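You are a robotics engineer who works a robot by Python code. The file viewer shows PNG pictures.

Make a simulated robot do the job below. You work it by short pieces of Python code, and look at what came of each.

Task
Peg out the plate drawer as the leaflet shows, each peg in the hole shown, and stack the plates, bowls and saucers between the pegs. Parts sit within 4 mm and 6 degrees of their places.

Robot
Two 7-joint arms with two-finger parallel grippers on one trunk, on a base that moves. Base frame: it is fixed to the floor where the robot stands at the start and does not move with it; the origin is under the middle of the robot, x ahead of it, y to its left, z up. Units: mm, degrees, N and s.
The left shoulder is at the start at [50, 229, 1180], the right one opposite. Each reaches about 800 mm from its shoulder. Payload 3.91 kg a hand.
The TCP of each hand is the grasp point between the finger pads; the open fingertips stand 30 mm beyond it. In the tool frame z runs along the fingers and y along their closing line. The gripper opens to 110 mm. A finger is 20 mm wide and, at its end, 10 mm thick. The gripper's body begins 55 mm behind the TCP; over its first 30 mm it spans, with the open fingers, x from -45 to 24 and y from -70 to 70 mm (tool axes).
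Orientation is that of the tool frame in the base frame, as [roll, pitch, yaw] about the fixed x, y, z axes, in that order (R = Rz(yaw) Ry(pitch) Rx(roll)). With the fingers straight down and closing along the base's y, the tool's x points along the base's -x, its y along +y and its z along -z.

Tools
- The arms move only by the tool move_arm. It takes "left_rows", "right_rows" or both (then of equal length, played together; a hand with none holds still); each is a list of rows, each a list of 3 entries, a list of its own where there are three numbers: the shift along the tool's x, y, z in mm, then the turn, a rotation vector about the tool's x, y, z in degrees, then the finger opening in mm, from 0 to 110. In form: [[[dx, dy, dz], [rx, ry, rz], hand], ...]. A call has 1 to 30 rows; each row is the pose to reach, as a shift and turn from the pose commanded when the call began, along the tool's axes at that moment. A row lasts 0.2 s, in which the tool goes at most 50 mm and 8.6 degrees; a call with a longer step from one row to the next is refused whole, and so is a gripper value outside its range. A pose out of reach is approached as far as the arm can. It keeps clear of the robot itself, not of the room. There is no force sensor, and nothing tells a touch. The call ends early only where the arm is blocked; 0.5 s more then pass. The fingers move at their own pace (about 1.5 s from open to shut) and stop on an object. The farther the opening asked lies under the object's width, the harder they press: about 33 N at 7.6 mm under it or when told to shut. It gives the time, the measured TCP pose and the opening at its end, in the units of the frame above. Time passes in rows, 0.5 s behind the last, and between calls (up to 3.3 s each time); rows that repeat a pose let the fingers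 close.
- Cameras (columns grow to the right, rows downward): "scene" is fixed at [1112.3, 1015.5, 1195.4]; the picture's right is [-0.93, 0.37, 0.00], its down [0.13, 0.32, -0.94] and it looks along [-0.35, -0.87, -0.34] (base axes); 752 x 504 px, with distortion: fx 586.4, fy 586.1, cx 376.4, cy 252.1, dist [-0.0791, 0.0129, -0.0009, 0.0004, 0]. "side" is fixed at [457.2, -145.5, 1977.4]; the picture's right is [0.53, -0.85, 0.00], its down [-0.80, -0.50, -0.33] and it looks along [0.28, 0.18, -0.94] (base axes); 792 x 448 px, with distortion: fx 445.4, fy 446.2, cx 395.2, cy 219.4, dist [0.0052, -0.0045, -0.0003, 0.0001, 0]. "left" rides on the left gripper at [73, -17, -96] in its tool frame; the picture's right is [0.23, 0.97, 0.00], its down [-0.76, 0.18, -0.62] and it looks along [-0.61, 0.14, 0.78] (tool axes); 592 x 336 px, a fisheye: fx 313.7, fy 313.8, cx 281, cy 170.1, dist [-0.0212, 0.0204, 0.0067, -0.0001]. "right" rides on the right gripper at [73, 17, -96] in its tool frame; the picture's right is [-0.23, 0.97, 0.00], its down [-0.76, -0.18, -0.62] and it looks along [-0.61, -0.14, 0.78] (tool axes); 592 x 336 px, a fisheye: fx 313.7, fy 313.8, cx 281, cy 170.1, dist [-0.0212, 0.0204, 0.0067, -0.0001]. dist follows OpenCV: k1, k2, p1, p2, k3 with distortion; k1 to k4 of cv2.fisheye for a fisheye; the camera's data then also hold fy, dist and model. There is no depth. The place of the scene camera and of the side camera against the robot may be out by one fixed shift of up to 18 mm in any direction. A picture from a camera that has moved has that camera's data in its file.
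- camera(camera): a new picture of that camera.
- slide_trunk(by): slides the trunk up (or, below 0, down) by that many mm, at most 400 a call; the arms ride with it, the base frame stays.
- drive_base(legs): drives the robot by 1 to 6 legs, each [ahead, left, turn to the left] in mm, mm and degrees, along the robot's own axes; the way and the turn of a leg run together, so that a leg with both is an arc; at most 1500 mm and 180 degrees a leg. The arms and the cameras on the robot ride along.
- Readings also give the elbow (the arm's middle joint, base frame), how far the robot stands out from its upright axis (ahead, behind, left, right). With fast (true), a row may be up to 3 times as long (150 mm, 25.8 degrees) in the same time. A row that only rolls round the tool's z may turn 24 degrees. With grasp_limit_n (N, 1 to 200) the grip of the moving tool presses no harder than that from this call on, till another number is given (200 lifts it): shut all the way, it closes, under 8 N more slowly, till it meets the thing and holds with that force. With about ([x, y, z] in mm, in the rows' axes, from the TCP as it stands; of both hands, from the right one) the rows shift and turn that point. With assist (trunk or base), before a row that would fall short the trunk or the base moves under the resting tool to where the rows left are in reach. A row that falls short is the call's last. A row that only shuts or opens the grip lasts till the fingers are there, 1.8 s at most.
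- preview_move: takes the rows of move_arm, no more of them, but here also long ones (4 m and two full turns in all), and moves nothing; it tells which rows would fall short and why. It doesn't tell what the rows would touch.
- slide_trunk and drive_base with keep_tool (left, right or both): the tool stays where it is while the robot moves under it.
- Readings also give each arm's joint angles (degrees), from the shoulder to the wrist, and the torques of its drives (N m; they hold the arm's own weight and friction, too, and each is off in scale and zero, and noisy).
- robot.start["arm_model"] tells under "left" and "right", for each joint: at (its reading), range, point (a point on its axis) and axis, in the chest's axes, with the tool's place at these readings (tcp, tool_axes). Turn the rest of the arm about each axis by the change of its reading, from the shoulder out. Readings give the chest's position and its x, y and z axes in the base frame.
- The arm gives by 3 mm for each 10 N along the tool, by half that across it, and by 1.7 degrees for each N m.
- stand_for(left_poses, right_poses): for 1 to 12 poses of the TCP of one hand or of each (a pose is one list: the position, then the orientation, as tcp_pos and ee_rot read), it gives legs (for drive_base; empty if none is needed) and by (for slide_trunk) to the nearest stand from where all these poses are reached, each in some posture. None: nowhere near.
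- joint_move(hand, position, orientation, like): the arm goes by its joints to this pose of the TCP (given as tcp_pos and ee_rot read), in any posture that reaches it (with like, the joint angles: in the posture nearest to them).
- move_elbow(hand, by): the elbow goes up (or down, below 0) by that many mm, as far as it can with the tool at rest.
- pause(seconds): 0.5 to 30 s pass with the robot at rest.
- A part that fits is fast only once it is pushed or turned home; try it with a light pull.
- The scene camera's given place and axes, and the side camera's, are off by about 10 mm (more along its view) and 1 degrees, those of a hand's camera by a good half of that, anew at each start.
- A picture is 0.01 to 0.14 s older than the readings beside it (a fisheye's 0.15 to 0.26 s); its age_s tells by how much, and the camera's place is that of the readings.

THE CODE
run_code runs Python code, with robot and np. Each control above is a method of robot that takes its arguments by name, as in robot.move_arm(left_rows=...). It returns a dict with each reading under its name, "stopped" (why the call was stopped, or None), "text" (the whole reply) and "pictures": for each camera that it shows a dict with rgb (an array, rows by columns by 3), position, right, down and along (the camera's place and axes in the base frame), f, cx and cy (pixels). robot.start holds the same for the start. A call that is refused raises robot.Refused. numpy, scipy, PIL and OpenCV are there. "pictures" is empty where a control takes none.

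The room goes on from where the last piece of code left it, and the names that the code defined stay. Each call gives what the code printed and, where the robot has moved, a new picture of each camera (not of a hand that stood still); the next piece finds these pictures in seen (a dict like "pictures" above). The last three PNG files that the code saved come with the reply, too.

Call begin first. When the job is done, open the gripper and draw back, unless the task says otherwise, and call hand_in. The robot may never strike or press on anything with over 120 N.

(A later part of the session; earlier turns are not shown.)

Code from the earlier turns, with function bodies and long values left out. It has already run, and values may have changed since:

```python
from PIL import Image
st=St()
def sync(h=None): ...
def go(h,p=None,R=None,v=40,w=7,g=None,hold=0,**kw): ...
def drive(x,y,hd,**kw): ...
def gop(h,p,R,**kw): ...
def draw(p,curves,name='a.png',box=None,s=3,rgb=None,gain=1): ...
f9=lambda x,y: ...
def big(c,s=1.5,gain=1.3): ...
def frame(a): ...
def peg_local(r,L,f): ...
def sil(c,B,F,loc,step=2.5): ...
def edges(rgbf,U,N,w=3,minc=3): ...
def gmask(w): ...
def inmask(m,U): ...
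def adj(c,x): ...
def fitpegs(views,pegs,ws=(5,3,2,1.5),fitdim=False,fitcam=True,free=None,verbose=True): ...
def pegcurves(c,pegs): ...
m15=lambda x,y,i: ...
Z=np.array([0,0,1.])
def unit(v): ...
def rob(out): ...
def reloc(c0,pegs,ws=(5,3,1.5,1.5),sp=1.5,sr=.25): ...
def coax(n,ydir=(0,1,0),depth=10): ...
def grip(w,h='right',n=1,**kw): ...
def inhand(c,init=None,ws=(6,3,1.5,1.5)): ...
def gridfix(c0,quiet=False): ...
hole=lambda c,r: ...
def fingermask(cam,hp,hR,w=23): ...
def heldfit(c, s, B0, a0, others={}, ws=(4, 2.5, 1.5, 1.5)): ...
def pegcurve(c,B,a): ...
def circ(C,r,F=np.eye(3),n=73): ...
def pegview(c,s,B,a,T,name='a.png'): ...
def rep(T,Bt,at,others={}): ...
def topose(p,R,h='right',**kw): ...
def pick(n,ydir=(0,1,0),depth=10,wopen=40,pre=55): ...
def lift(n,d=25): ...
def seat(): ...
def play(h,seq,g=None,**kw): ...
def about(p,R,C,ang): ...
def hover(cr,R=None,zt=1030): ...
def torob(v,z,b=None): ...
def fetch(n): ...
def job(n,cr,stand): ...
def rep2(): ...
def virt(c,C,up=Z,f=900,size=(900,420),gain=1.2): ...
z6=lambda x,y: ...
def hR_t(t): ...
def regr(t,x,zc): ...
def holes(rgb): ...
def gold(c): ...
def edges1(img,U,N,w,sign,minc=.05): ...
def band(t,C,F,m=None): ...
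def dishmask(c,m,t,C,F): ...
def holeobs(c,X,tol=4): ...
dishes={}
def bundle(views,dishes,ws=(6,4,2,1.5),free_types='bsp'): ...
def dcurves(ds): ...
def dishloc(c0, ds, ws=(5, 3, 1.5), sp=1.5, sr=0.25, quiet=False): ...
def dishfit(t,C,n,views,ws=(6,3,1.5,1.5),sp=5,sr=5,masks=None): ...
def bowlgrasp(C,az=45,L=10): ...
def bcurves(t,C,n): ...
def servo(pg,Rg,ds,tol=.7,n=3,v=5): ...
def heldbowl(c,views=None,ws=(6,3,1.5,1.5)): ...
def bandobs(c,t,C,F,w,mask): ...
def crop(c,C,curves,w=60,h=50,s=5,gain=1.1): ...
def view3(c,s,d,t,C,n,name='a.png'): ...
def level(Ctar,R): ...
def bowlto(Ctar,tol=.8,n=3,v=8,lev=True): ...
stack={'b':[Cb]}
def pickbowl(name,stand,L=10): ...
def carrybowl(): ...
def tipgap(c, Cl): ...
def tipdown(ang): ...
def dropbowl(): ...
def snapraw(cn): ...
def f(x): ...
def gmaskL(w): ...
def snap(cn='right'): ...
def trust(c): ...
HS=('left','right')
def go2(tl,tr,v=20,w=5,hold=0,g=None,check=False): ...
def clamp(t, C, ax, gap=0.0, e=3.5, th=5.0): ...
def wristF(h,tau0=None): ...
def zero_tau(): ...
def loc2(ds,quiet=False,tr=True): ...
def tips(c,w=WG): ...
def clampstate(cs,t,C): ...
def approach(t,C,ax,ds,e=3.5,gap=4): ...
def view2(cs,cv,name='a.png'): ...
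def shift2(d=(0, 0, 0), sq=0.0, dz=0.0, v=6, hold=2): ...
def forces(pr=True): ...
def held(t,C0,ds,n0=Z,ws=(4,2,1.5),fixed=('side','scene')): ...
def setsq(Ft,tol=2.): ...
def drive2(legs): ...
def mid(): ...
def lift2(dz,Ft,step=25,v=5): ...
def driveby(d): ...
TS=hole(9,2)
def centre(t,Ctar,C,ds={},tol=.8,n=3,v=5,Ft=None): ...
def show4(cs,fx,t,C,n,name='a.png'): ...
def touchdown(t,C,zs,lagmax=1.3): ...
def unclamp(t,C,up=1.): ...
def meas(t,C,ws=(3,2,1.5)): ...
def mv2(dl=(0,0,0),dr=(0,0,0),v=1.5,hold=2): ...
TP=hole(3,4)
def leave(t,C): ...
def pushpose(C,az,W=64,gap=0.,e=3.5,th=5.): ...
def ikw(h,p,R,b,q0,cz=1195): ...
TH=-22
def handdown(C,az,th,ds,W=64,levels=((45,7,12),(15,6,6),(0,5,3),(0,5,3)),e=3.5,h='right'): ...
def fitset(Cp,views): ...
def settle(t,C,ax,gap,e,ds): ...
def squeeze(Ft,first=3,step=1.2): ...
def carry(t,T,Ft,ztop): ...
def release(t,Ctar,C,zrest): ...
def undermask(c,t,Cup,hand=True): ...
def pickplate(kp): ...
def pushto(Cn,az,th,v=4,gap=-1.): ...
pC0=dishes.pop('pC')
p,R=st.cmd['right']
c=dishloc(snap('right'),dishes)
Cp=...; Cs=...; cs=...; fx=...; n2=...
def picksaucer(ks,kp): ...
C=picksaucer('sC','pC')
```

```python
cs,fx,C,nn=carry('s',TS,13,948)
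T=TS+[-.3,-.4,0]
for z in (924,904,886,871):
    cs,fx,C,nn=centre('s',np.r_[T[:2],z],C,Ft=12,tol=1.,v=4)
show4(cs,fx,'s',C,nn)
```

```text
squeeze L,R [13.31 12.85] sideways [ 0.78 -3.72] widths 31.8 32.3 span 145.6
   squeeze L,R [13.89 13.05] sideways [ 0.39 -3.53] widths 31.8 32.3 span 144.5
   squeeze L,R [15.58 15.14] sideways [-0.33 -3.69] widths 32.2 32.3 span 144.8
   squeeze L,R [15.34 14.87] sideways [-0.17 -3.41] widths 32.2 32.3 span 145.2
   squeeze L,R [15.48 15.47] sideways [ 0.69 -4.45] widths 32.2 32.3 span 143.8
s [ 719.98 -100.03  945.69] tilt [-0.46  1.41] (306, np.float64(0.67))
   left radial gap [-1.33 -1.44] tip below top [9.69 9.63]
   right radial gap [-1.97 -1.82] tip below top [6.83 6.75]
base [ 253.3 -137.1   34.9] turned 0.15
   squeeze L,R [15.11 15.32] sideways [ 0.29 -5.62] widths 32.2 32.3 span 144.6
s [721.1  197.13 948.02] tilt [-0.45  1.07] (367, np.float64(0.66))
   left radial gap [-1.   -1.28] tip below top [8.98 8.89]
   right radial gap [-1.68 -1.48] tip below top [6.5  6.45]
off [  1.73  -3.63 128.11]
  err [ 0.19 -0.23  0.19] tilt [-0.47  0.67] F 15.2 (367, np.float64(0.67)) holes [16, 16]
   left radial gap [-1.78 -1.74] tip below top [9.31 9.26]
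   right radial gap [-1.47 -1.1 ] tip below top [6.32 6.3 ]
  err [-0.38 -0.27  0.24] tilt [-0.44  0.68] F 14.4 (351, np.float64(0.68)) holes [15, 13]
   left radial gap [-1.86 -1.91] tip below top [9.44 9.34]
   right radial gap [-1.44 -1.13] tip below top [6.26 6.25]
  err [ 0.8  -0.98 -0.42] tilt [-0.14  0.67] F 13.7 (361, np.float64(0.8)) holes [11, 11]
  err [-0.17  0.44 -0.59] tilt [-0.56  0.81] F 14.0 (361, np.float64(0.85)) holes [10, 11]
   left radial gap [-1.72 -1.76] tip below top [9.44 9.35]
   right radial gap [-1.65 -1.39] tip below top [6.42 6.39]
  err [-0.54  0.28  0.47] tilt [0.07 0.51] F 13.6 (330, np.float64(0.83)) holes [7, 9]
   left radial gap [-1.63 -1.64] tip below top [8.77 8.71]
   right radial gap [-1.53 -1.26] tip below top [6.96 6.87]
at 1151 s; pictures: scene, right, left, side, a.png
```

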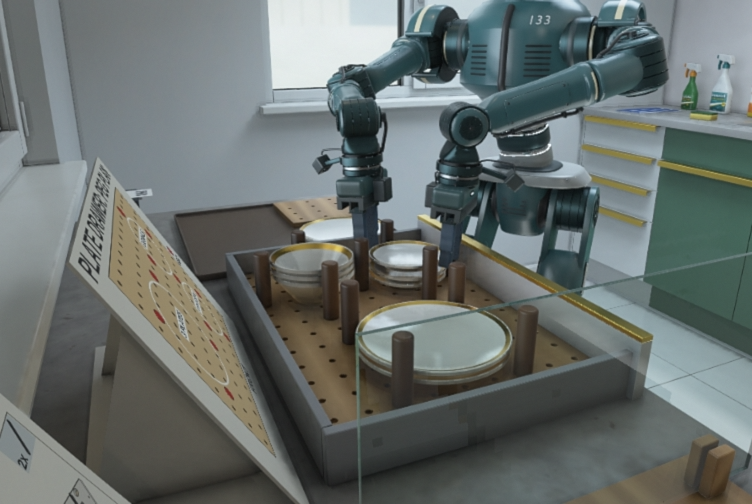

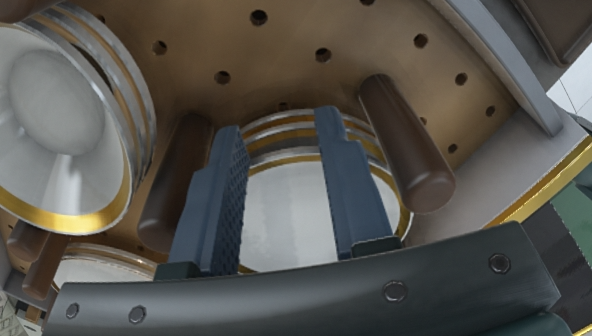

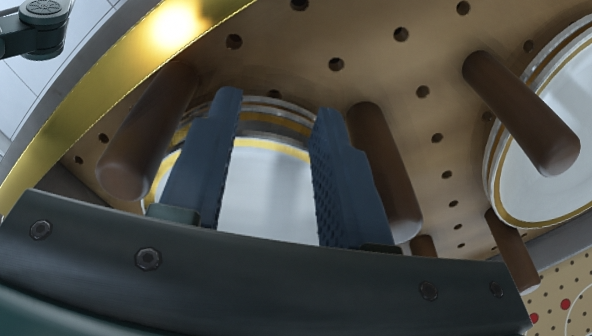

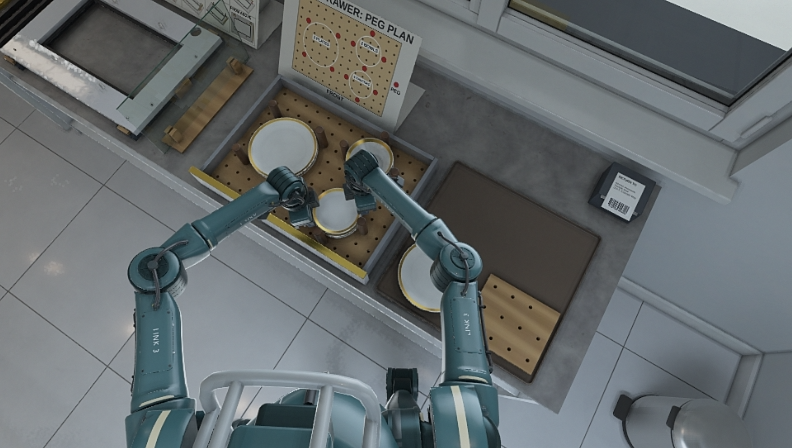

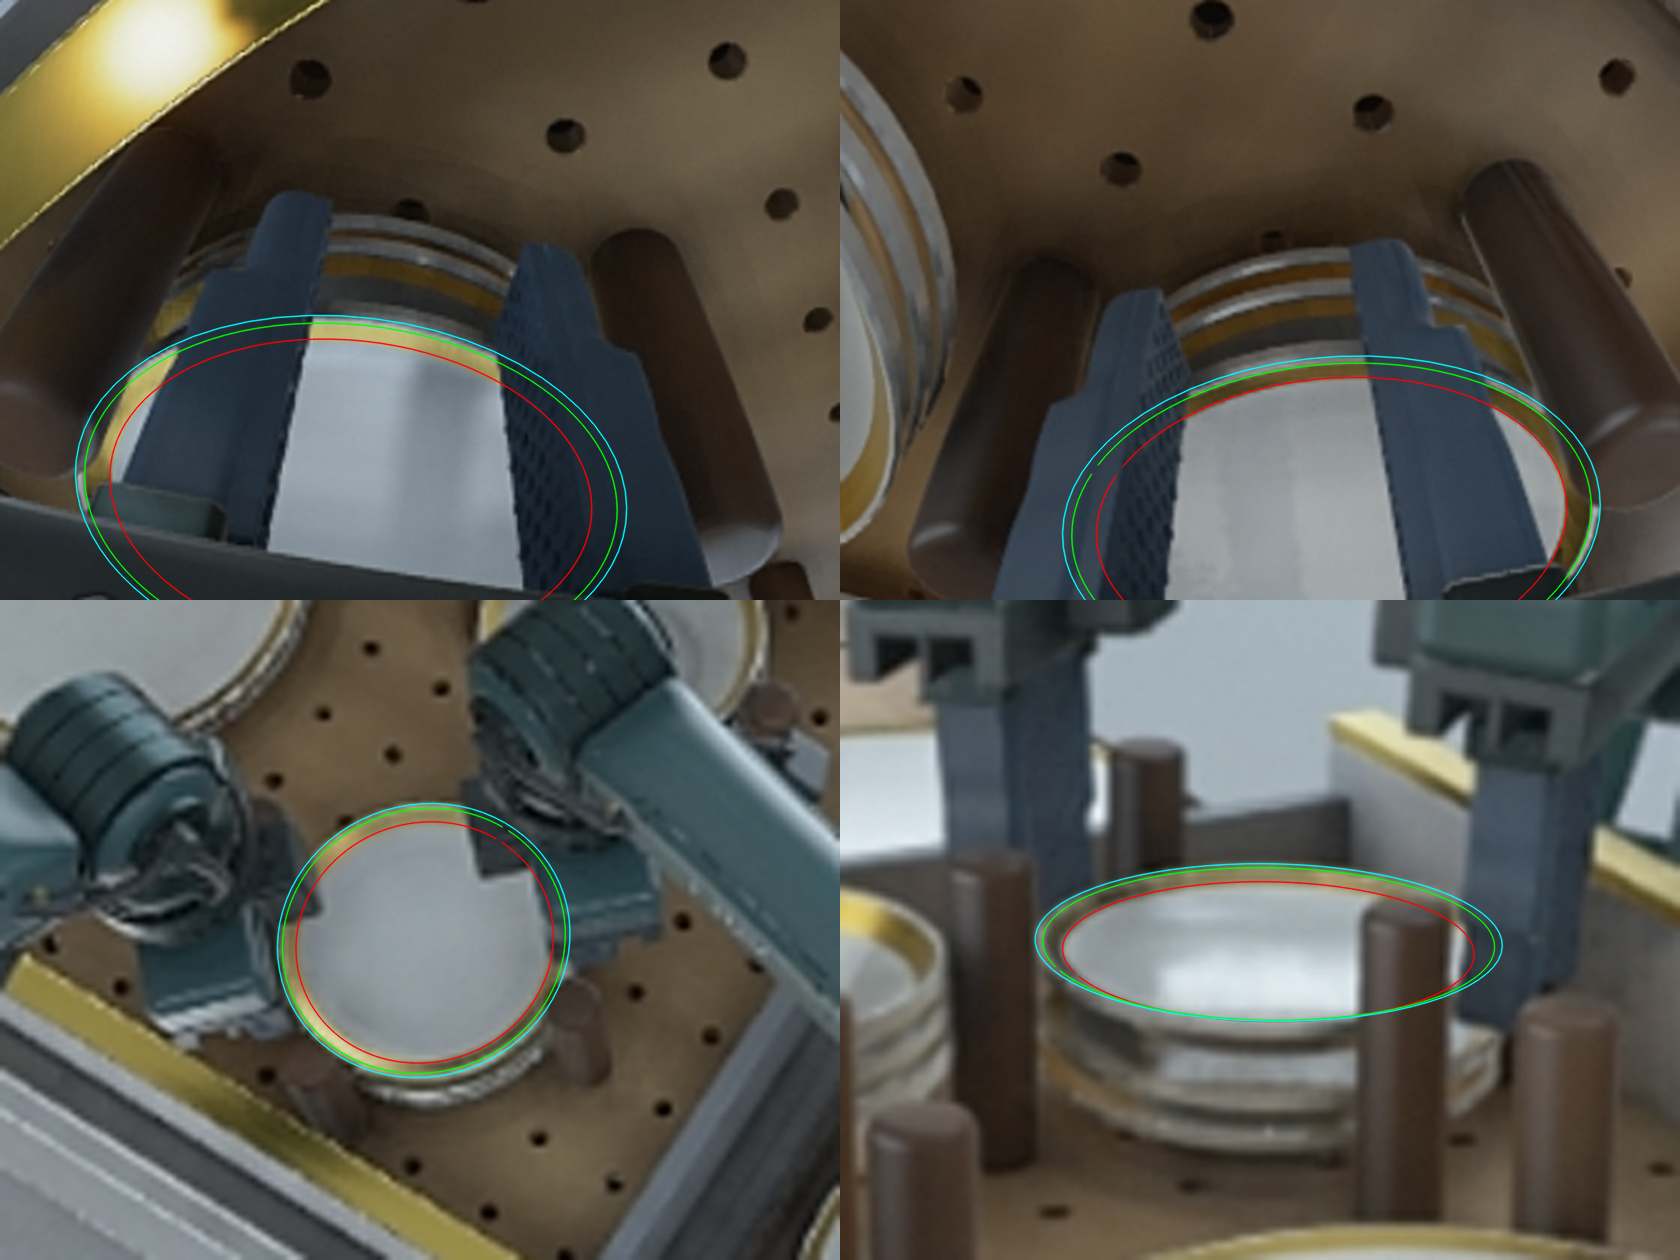

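```python
shift2(dz=.8,v=1)
cs,fx,C,nn=touchdown('s',C,[865,863,861.5,860,858.5,857])
assert C[2]<863.5
cs,fx,C,nn=release('s',TS+[.3,-.4,0],C,C[2]-.1)
show4(cs,fx,'s',C,nn)
```

```text
cmd 865 C [718.46 200.44 864.84] tilt [0.04 0.53] F 13.3 tips [np.float64(856.1), np.float64(857.7)] t1 16.05 22.17
  cmd 863 C [718.69 200.1  862.52] tilt [0.39 0.06] F 13.8 tips [np.float64(854.3), np.float64(854.9)] t1 16.12 22.86
  cmd 861.5 C [718.57 199.94 861.82] tilt [-0.    0.39] F 13.5 tips [np.float64(853.3), np.float64(854.5)] t1 15.81 21.51
  cmd 860 C [718.65 199.94 861.7 ] tilt [-0.39  0.43] F 13.4 tips [np.float64(853.0), np.float64(854.6)] t1 14.57 20.71
   F 13.4 err [-1.31 -0.33  0.09] [0.03 0.36]
   F 10.5 err [-0.68 -0.22  0.08] [0.06 0.33]
   F 7.8 err [-0.4  -0.15  0.12] [0.05 0.39]
   F 4.6 err [-0.22 -0.12  0.16] [-0.18  0.45]
   F 2.8 err [-0.41  0.05  0.16] [0.05 0.36]
   F 0.4 err [-0.45  0.11  0.02] [0.07 0.59]
   squeeze L,R [0.18 0.  ] sideways [-0.41  0.  ] widths 32.1 32.1 span 151.8
   left radial gap [0.97 1.31] tip below top [8.56 8.52]
   right radial gap [0.8  1.26] tip below top [8.06 7.93]
released [-0.38  0.13 41.71] [719.29 200.49 861.62] [0.06 0.38]
at 1161 s; pictures: scene, right, left, side, a.png
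```

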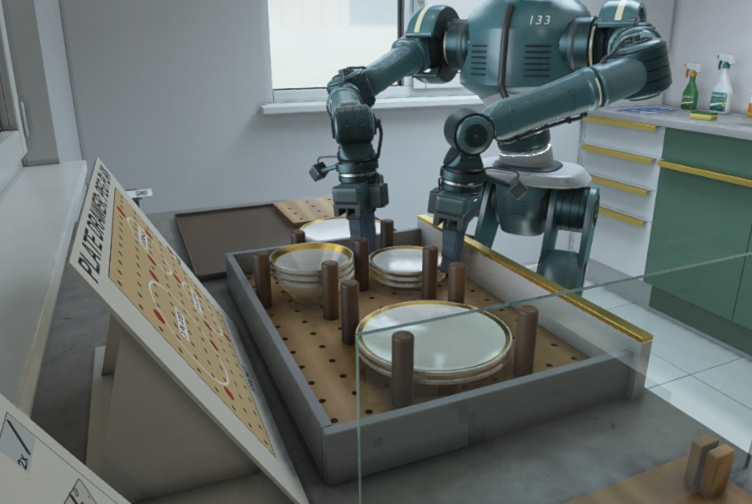

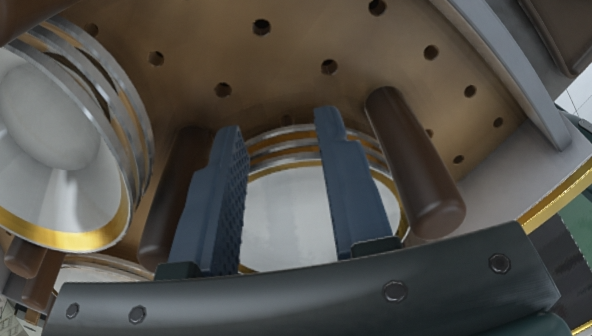

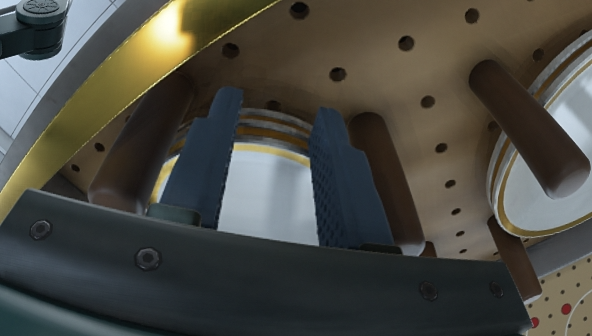

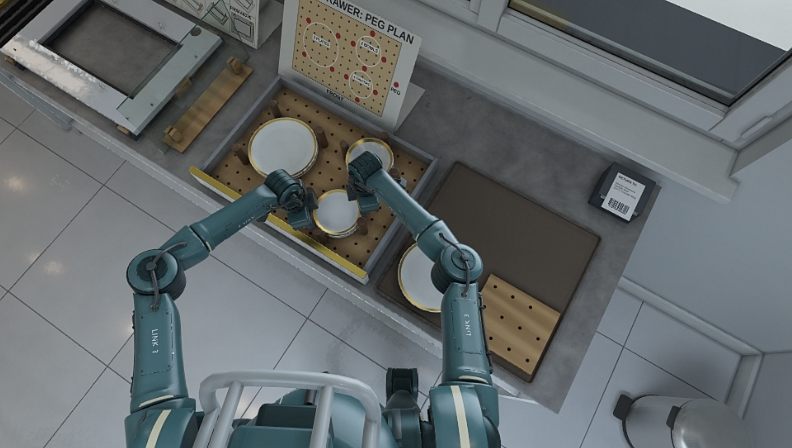

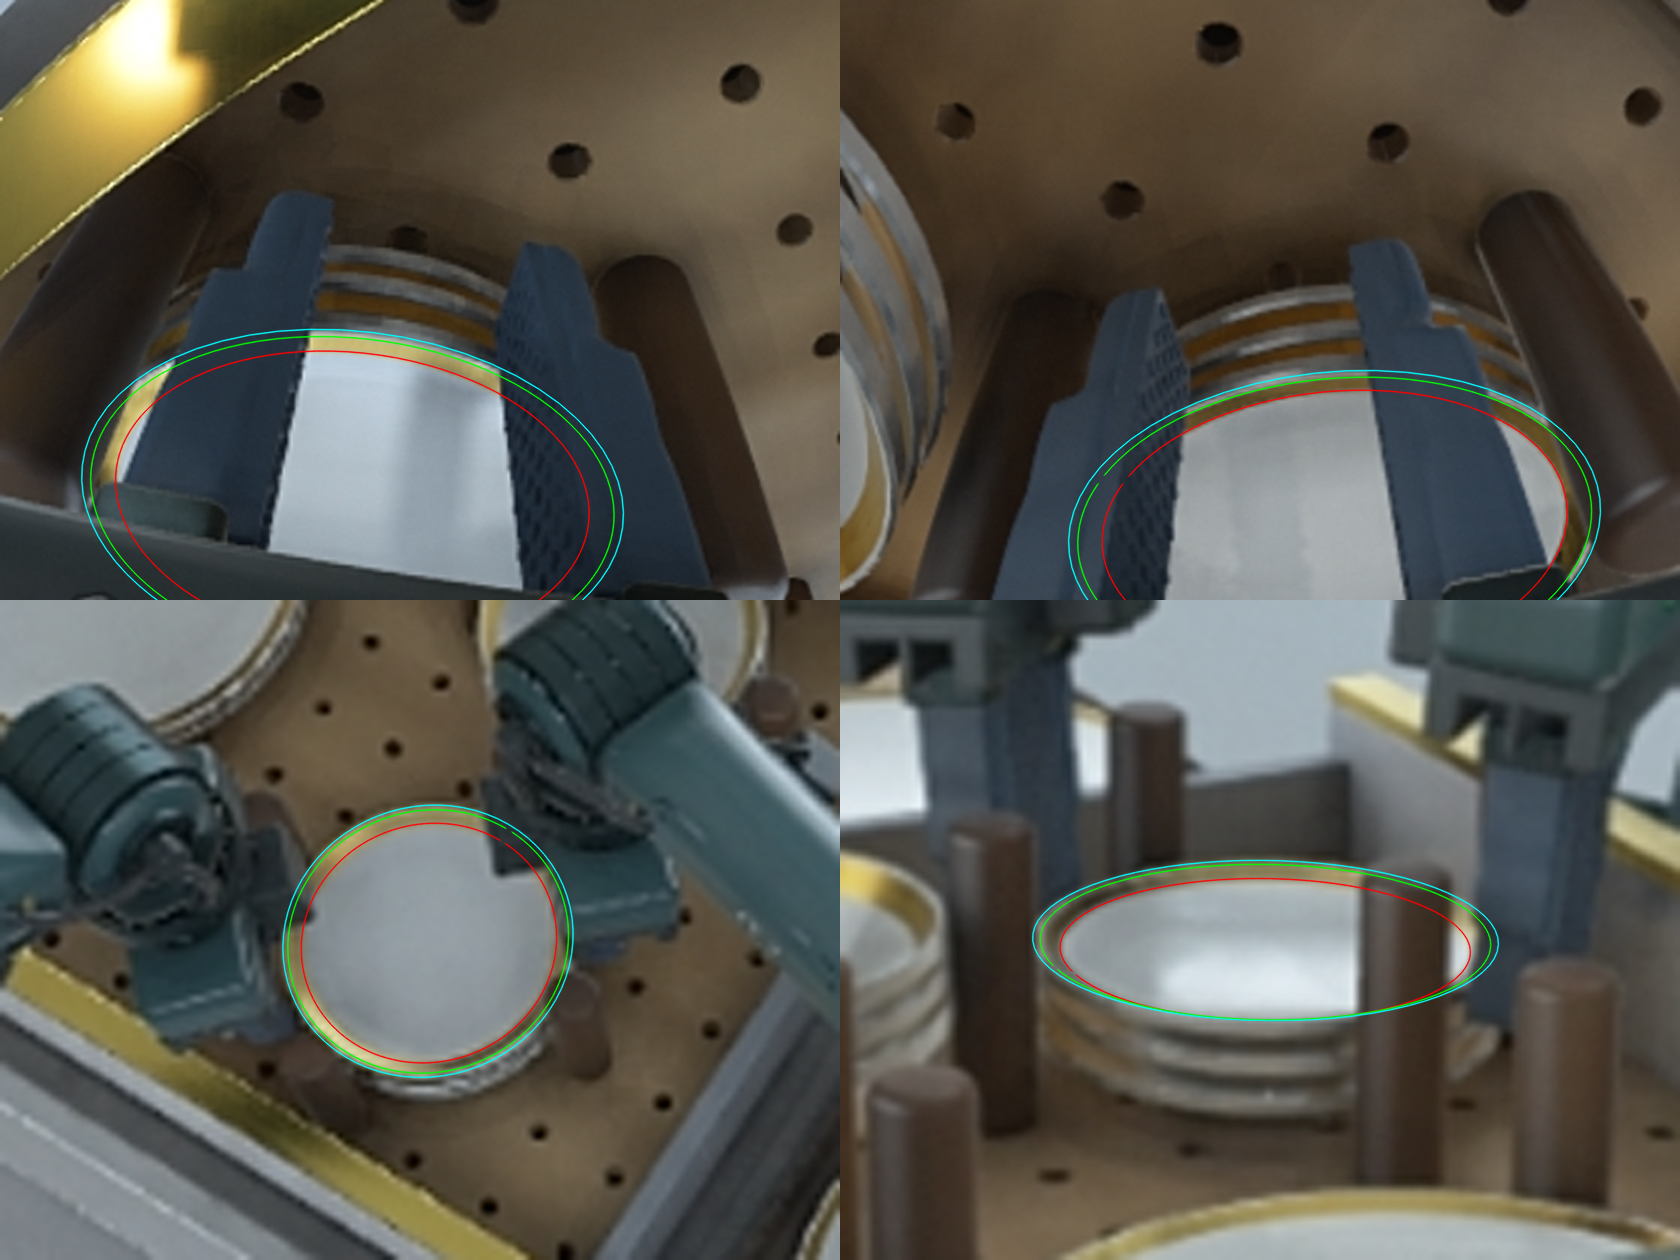

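```python
vs=[cs['left'],cs['right']]
Image.fromarray(np.vstack([draw(cs[h],bcurves('s',stack['s'][0],Z)[:2]+bcurves('s',stack['s'][1],Z)[:2],None,(150,80,450,180),6) for h in HS])).save('b.png')
cs,fx,C,nn=leave('s',C);print(C-TS,np.degrees(nn[:2]));stack['s'].append(C)
C=pickplate('pC')
```

```text
[ 0.12 -0.1  41.8 ] [0.   0.39]
base [ 172.4 -103.7    0.2] [169.5, -100.3, 1197.7] [650.0, 295.0, 385.0, 341.0]
loc left n 80 4 rms 0.46 d [ 0.76 -0.85 -1.26 -0.12 -0.02  0.07] hand-cmd [ 0.18 -2.51 -0.14] [ 0.05 -0.29  0.25]
loc right n 124 2 rms 0.63 d [ 0.22 -0.48 -0.06 -0.02  0.07 -0.11] hand-cmd [-0.13 -0.12 -1.01] [-0.11 -0.09 -0.27]
[ 0.   -0.01  0.  ] [0.03 0.  ] (494, np.float64(0.61))
loc left n 49 2 rms 0.54 d [ 0.06 -1.25 -0.34 -0.05  0.    0.04] hand-cmd [-0.51 -0.22  0.47] [ 0.24  0.21 -0.26]
loc right n 65 3 rms 0.56 d [ 0.17  0.34  0.15  0.11  0.06 -0.04] hand-cmd [-0.27 -0.77  0.16] [0.21 0.35 0.24]
loc left n 44 2 rms 0.66 d [ 0.23 -0.97 -0.27 -0.03 -0.03  0.04] hand-cmd [0.6  0.35 0.47] [-0.3   0.14  0.05]
loc right n 58 3 rms 0.58 d [ 0.25 -0.22  0.84  0.16 -0.    0.19] hand-cmd [ 1.3  -0.5   0.52] [ 0.1  -0.25  0.11]
   left radial gap [3.58 3.38] tip below top [-3.5  -3.58]
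   right radial gap [3.54 3.93] tip below top [-3.48 -3.62]
   left radial gap [3.64 3.67] tip below top [8.11 8.1 ]
   right radial gap [3.32 3.7 ] tip below top [7.33 7.27]
   left radial gap [3.36 3.5 ] tip below top [6.89 6.86]
   right radial gap [2.92 2.66] tip below top [6.99 6.9 ]
   left radial gap [2.18 2.07] tip below top [8.63 8.61]
   right radial gap [3.34 3.45] tip below top [8.64 8.85]
   left radial gap [2.51 2.65] tip below top [8.33 8.49]
   right radial gap [1.3 1.3] tip below top [8.87 8.82]
   squeeze L,R [-0.07  0.26] sideways [ 0.07 -0.2 ] widths 32.1 32.1 span 213.2
   squeeze L,R [18.44 21.26] sideways [-1.45 -8.19] widths 31.9 32.1 span 211.0
p [ 718.15 -101.69  827.46] tilt [-0.01 -0.01] (316, np.float64(0.72))
   left radial gap [-2.37 -2.2 ] tip below top [8.61 8.67]
   right radial gap [-2.35 -2.08] tip below top [9.09 9.03]
   squeeze L,R [18.97 21.21] sideways [ 0.6  -5.84] widths 31.9 32.1 span 210.7
p [ 718.01 -101.45  831.14] tilt [0.   0.36] (314, np.float64(0.69))
   left radial gap [-2.07 -1.94] tip below top [8.88 8.89]
   right radial gap [-2.47 -2.23] tip below top [8.74 8.73]
at 1189 s; pictures: scene, right, left, side, b.png, a.png
```

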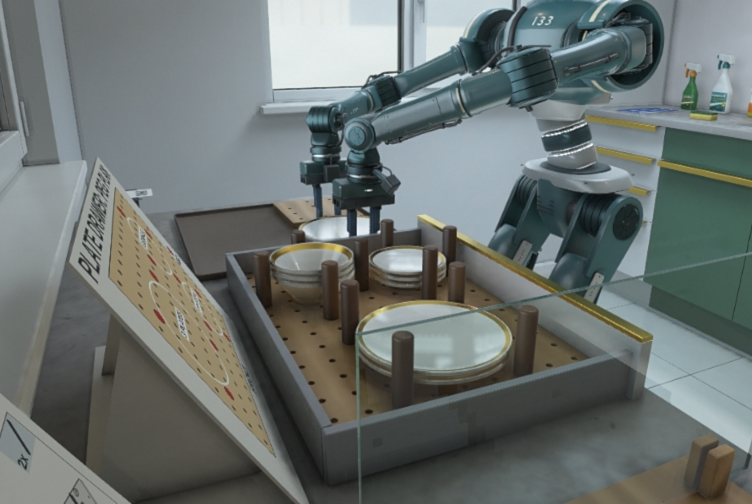

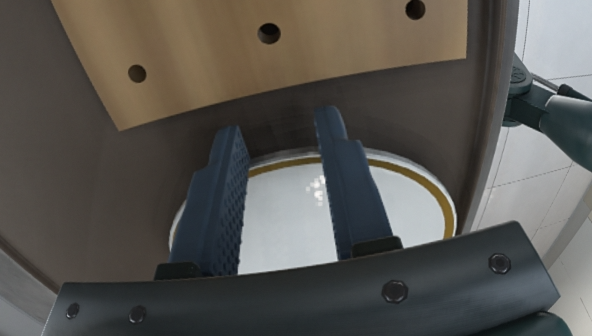

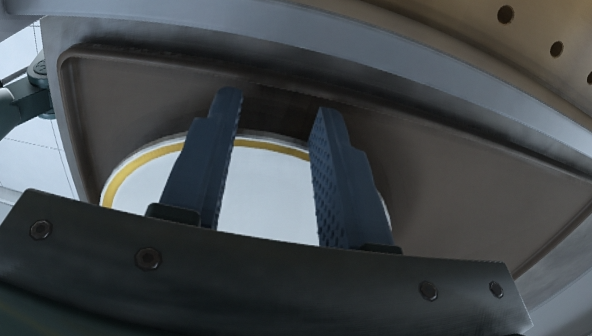

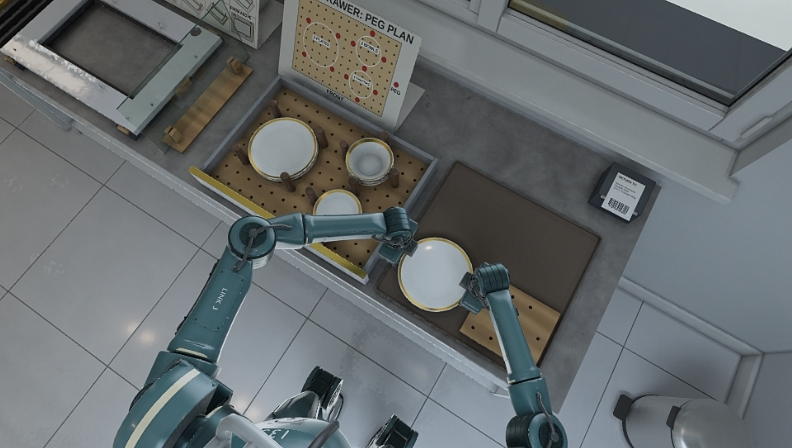

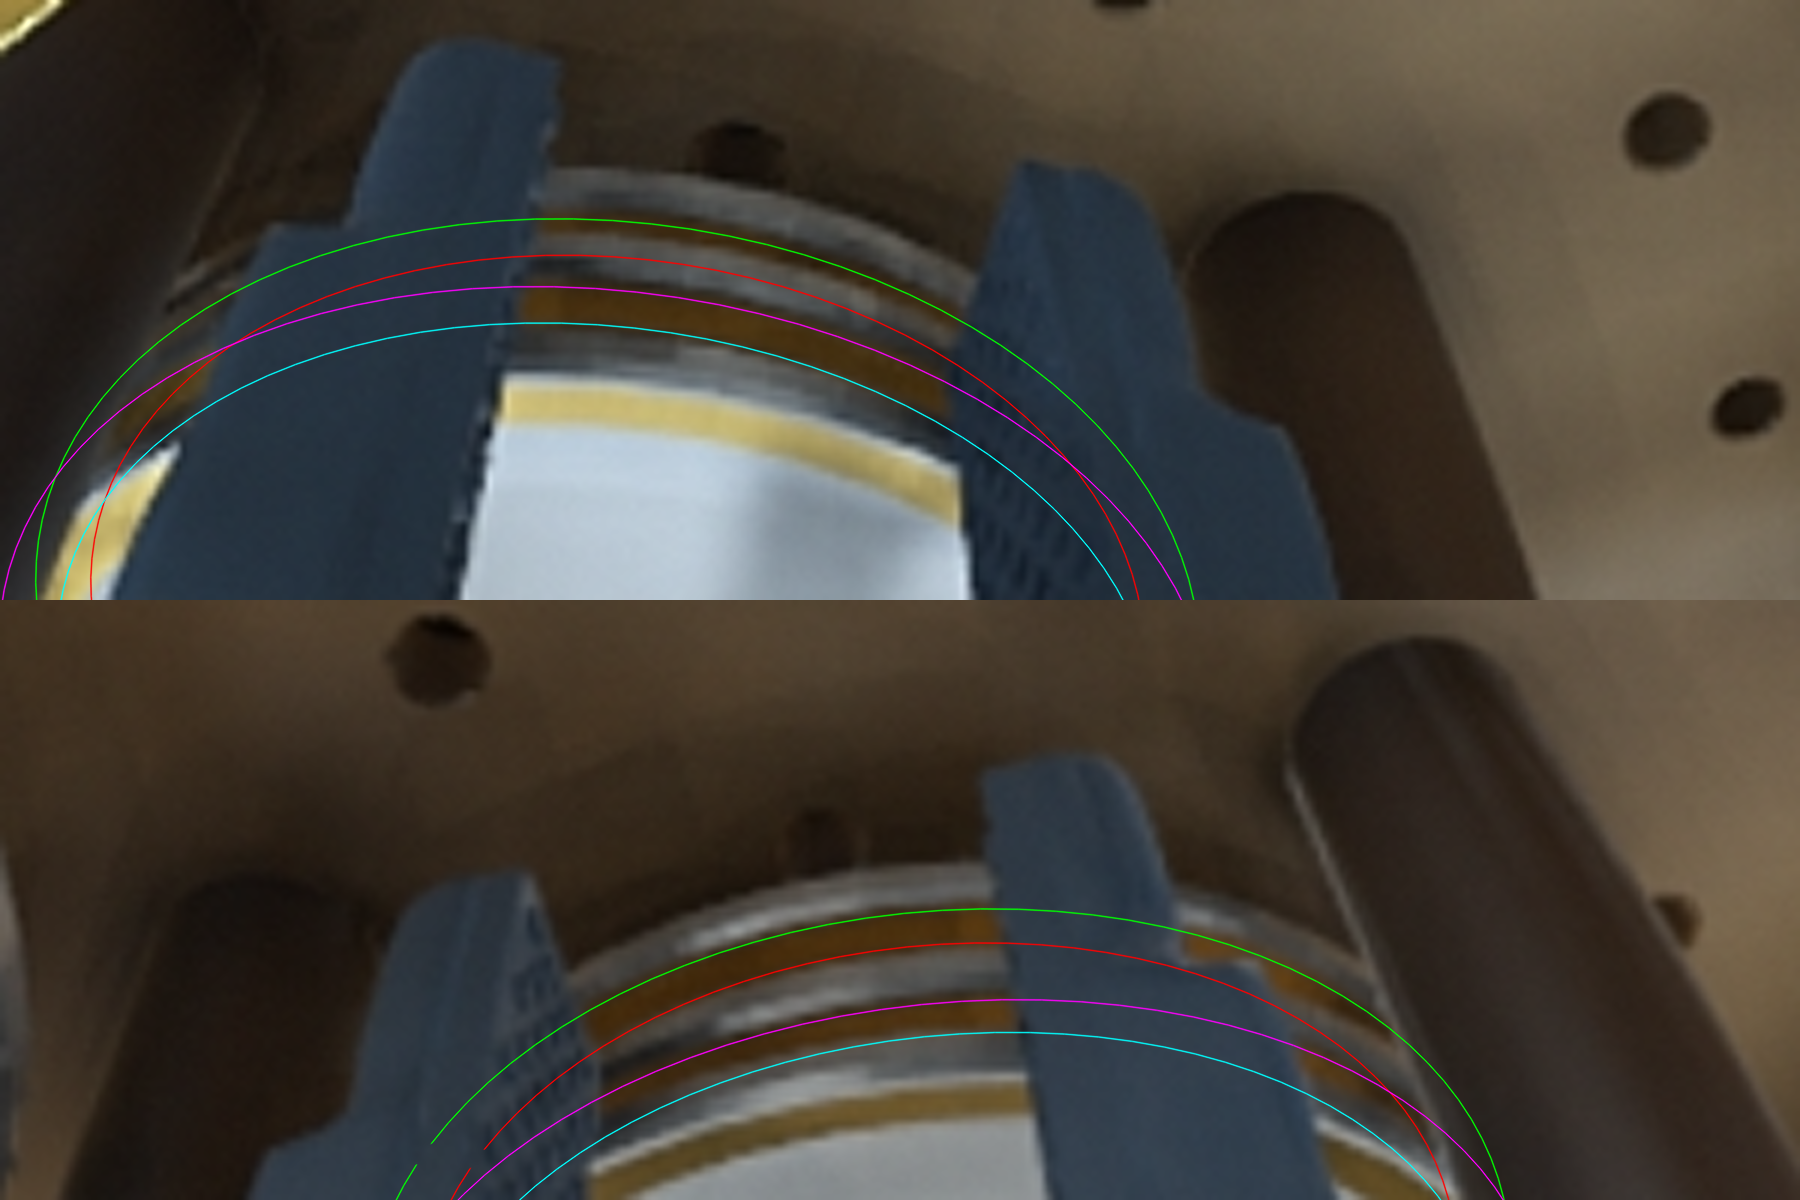

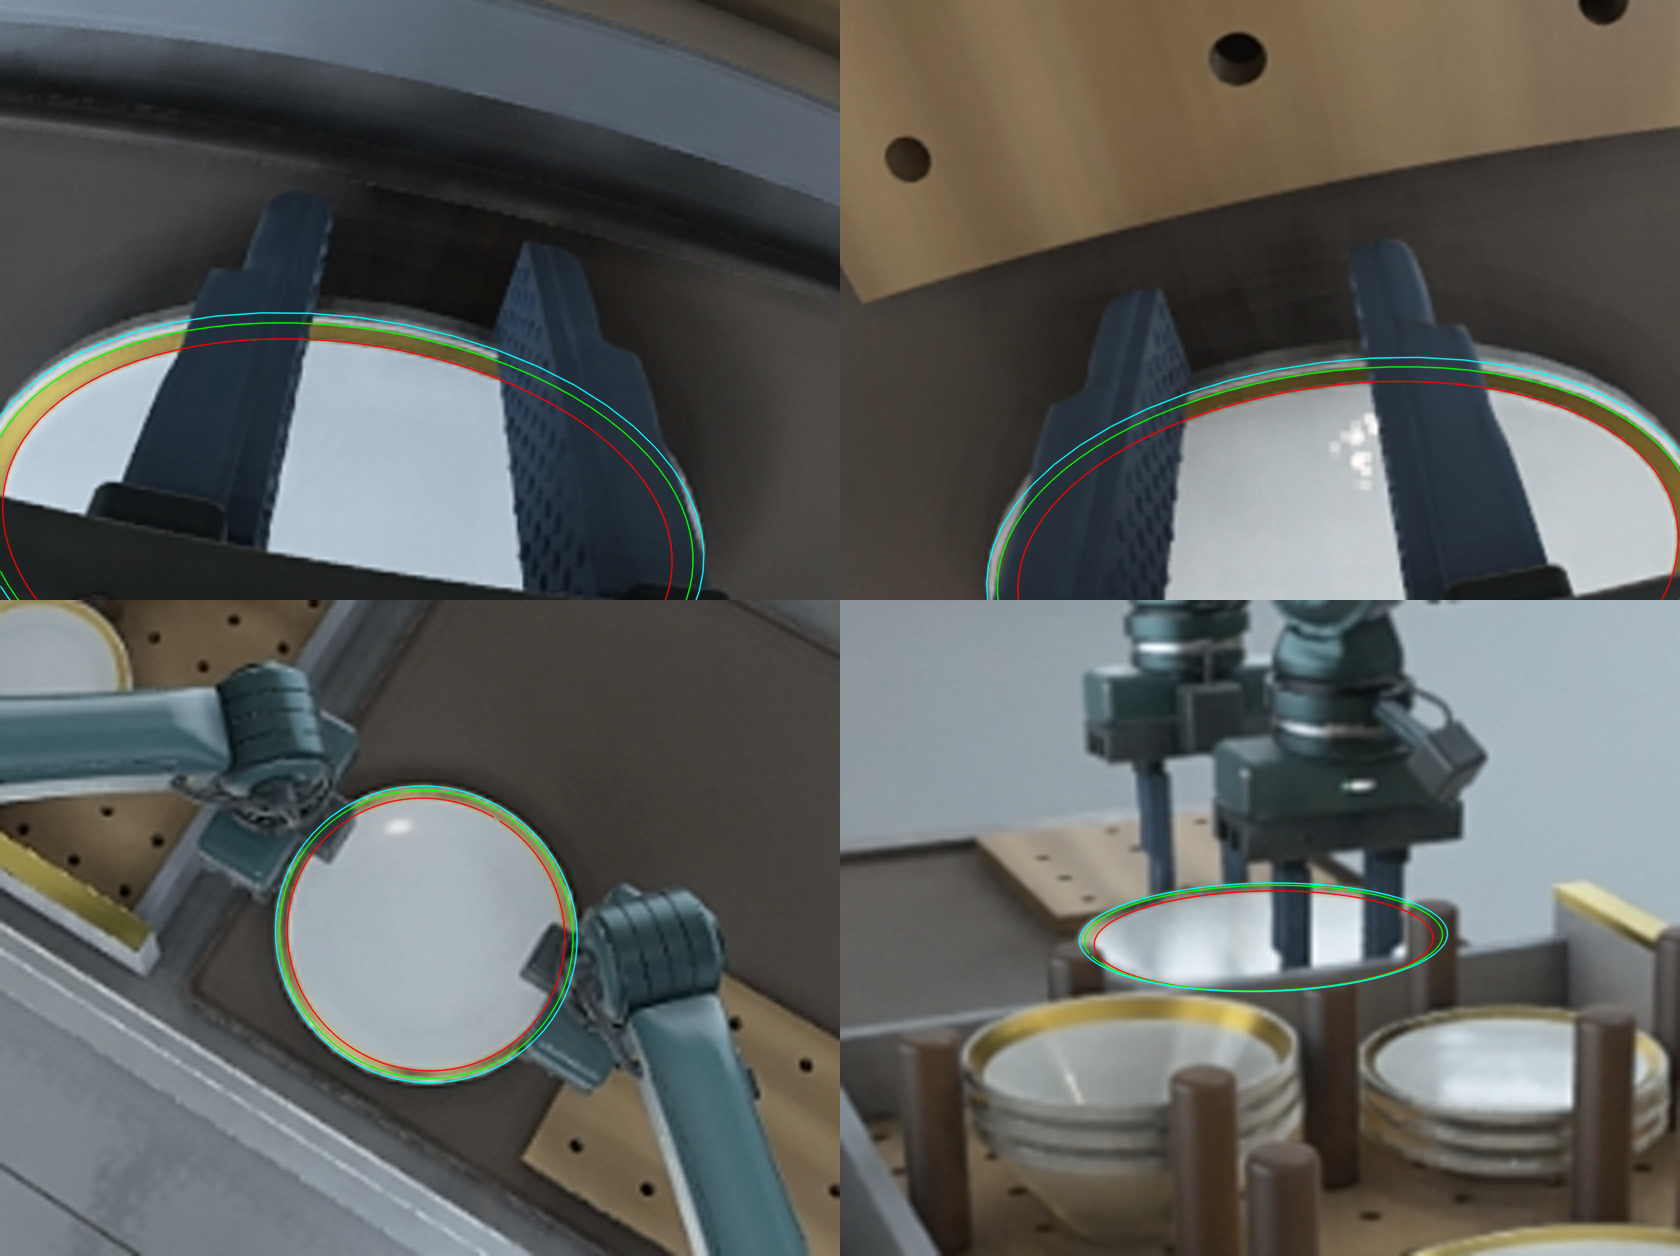

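```python
cs,fx,C,nn=carry('p',TP,20,952)
for z in (927,910,892,875):
    cs,fx,C,nn=centre('p',np.r_[TP[:2],z],C,Ft=19,tol=1.,v=4)
for h in HS: print(h,st.r[h+'_elbow'])
show4(cs,fx,'p',C,nn)
```

```text
squeeze L,R [19.26 21.27] sideways [ 0.32 -5.81] widths 31.9 32.1 span 209.4
   squeeze L,R [19.82 22.4 ] sideways [ 0.21 -6.37] widths 31.9 32.1 span 211.2
   squeeze L,R [19.84 22.71] sideways [ 0.39 -5.81] widths 31.9 32.1 span 210.3
   squeeze L,R [21.2  25.05] sideways [ 0.4  -7.18] widths 31.9 32.1 span 210.8
   squeeze L,R [20.66 24.26] sideways [ 0.92 -7.01] widths 31.9 32.1 span 211.1
p [ 717.89 -101.09  951.37] tilt [-0.53  0.27] (304, np.float64(0.81))
   left radial gap [-2.23 -1.63] tip below top [8.58 8.47]
   right radial gap [-2.04 -1.84] tip below top [8.3  8.35]
base [249.4 460.8   0.4] turned -0.05
   squeeze L,R [21.61 25.92] sideways [ 0.23 -7.27] widths 31.9 32.1 span 210.1
p [798.29 457.63 952.38] tilt [0.09 0.4 ] (262, np.float64(0.55))
   left radial gap [-2.04 -1.88] tip below top [8.72 8.8 ]
   right radial gap [-2.67 -2.38] tip below top [8.83 8.84]
off [ -0.6   16.72 132.47]
  err [-0.32 -0.03  0.84] tilt [0.01 0.32] F 21.6 (260, np.float64(0.58)) holes [15, 17]
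   left radial gap [-2.43 -2.23] tip below top [9.11 9.18]
   right radial gap [-2.58 -2.32] tip below top [8.85 8.86]
  err [ 0.58 -0.25 -0.01] tilt [0.01 0.2 ] F 22.1 (241, np.float64(0.63)) holes [14, 16]
   left radial gap [-2.64 -2.41] tip below top [9.16 9.23]
   right radial gap [-2.52 -2.27] tip below top [8.89 8.91]
  err [ 0.4  -0.01 -0.29] tilt [-0.01  0.98] F 22.1 (235, np.float64(0.68)) holes [15, 17]
   left radial gap [-2.63 -2.41] tip below top [10.33 10.42]
   right radial gap [-2.43 -2.17] tip below top [7.6  7.59]
  err [0.31 0.09 0.75] tilt [0.02 0.28] F 20.1 (221, np.float64(0.67)) holes [12, 15]
   left radial gap [-2.44 -2.23] tip below top [9.06 9.13]
   right radial gap [-2.52 -2.27] tip below top [8.82 8.82]
left [596.5, 768.9, 1165.5]
right [574.5, 127.4, 1095.0]
at 1209 s; pictures: scene, right, left, side, a.png
```

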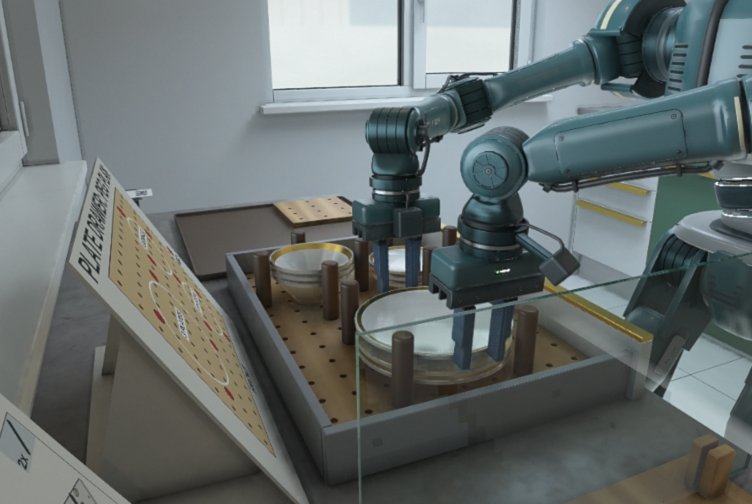

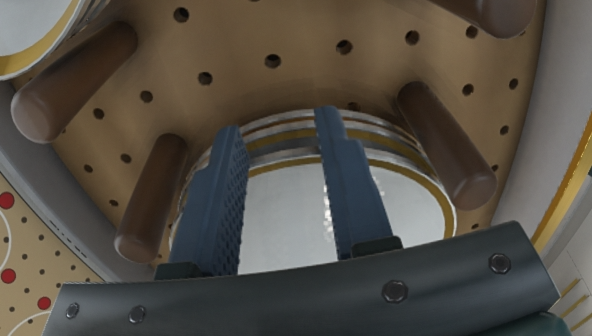

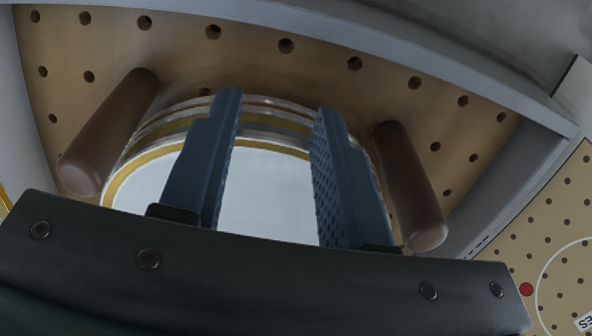

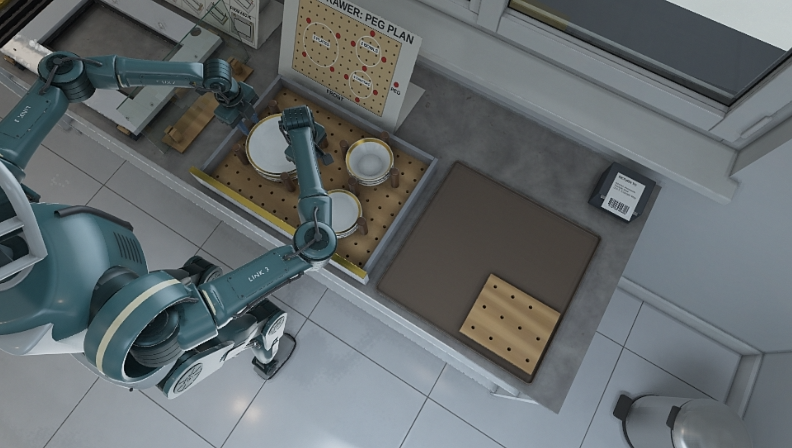

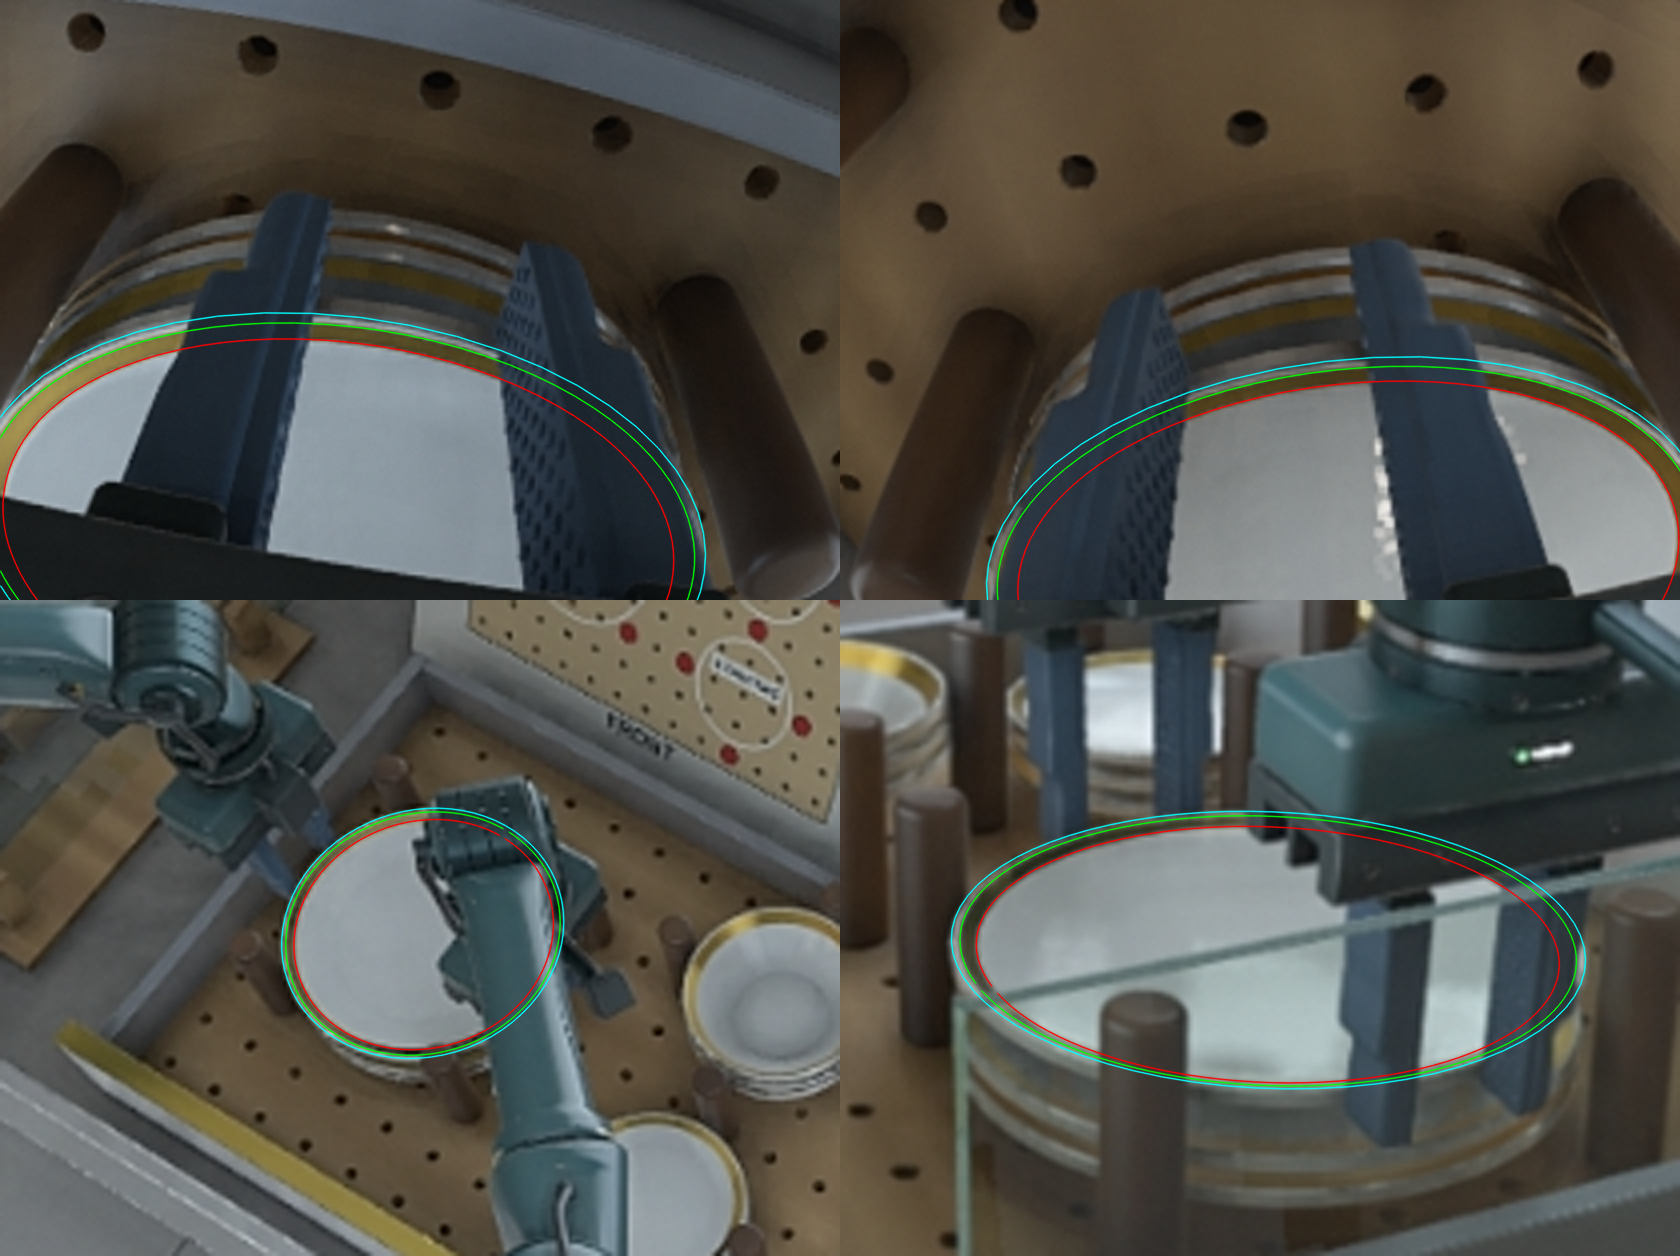

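```python
shift2(dz=.6,v=1)
cs,fx,C,nn=touchdown('p',C,[870,868,866.5,865,863.5,862,860.5])
assert C[2]<867.5
cs,fx,C,nn=release('p',TP,C,C[2]-.1)
Image.fromarray(np.vstack([draw(cs[h],bcurves('p',stack['p'][0],Z)[:2]+bcurves('p',stack['p'][1],Z)[:2],None,(130,80,430,180),6) for h in HS])).save('b.png')
cs,fx,C,nn=leave('p',C);print(C-TP,np.degrees(nn[:2]));stack['p'].append(C);show4(cs,fx,'p',C,nn)
```

```text
cmd 870 C [798.2  441.42 869.14] tilt [ 0.08 -0.16] F 19.9 tips [np.float64(860.7), np.float64(859.5)] t1 16.06 22.09
  cmd 868 C [798.16 441.3  867.23] tilt [ 0.16 -0.3 ] F 20.6 tips [np.float64(858.9), np.float64(857.6)] t1 15.96 22.48
  cmd 866.5 C [797.84 441.73 865.86] tilt [ 0.13 -0.3 ] F 20.4 tips [np.float64(857.5), np.float64(856.3)] t1 15.94 21.74
  cmd 865 C [798.22 441.02 865.65] tilt [-0.05  0.01] F 20.4 tips [np.float64(857.0), np.float64(856.5)] t1 15.31 21.08
  cmd 863.5 C [798.36 440.97 865.65] tilt [-0.01  0.08] F 20.5 tips [np.float64(856.9), np.float64(856.5)] t1 14.38 19.71
   F 20.5 err [-0.54  0.09  0.1 ] [-0.04  0.04]
   F 17.9 err [-0.41  0.05  0.01] [-0.04  0.05]
   F 13.3 err [-0.44 -0.08 -0.02] [-0.    0.16]
   F 10.2 err [-0.17 -0.33 -0.03] [-0.    0.15]
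   F 7.3 err [ 0.04 -0.21  0.02] [0.02 0.03]
   F 4.2 err [-0.34  0.03 -0.02] [0.11 0.13]
   F 1.7 err [-0.67  0.24  0.02] [0.02 0.11]
   F -0.0 err [-0.72  0.33 -0.01] [-0.02  0.1 ]
   squeeze L,R [-0.11  0.13] sideways [ 0.23 -0.07] widths 32.0 32.1 span 220.7
   left radial gap [1.67 1.9 ] tip below top [8.32 8.45]
   right radial gap [1.5  1.23] tip below top [8.94 8.88]
released [-0.67  0.25 45.62] [798.21 441.17 865.52] [-0.    0.12]
[-0.87  0.44 45.68] [ 0.03 -0.06]
at 1227 s; pictures: scene, right, left, side, b.png, a.png
```

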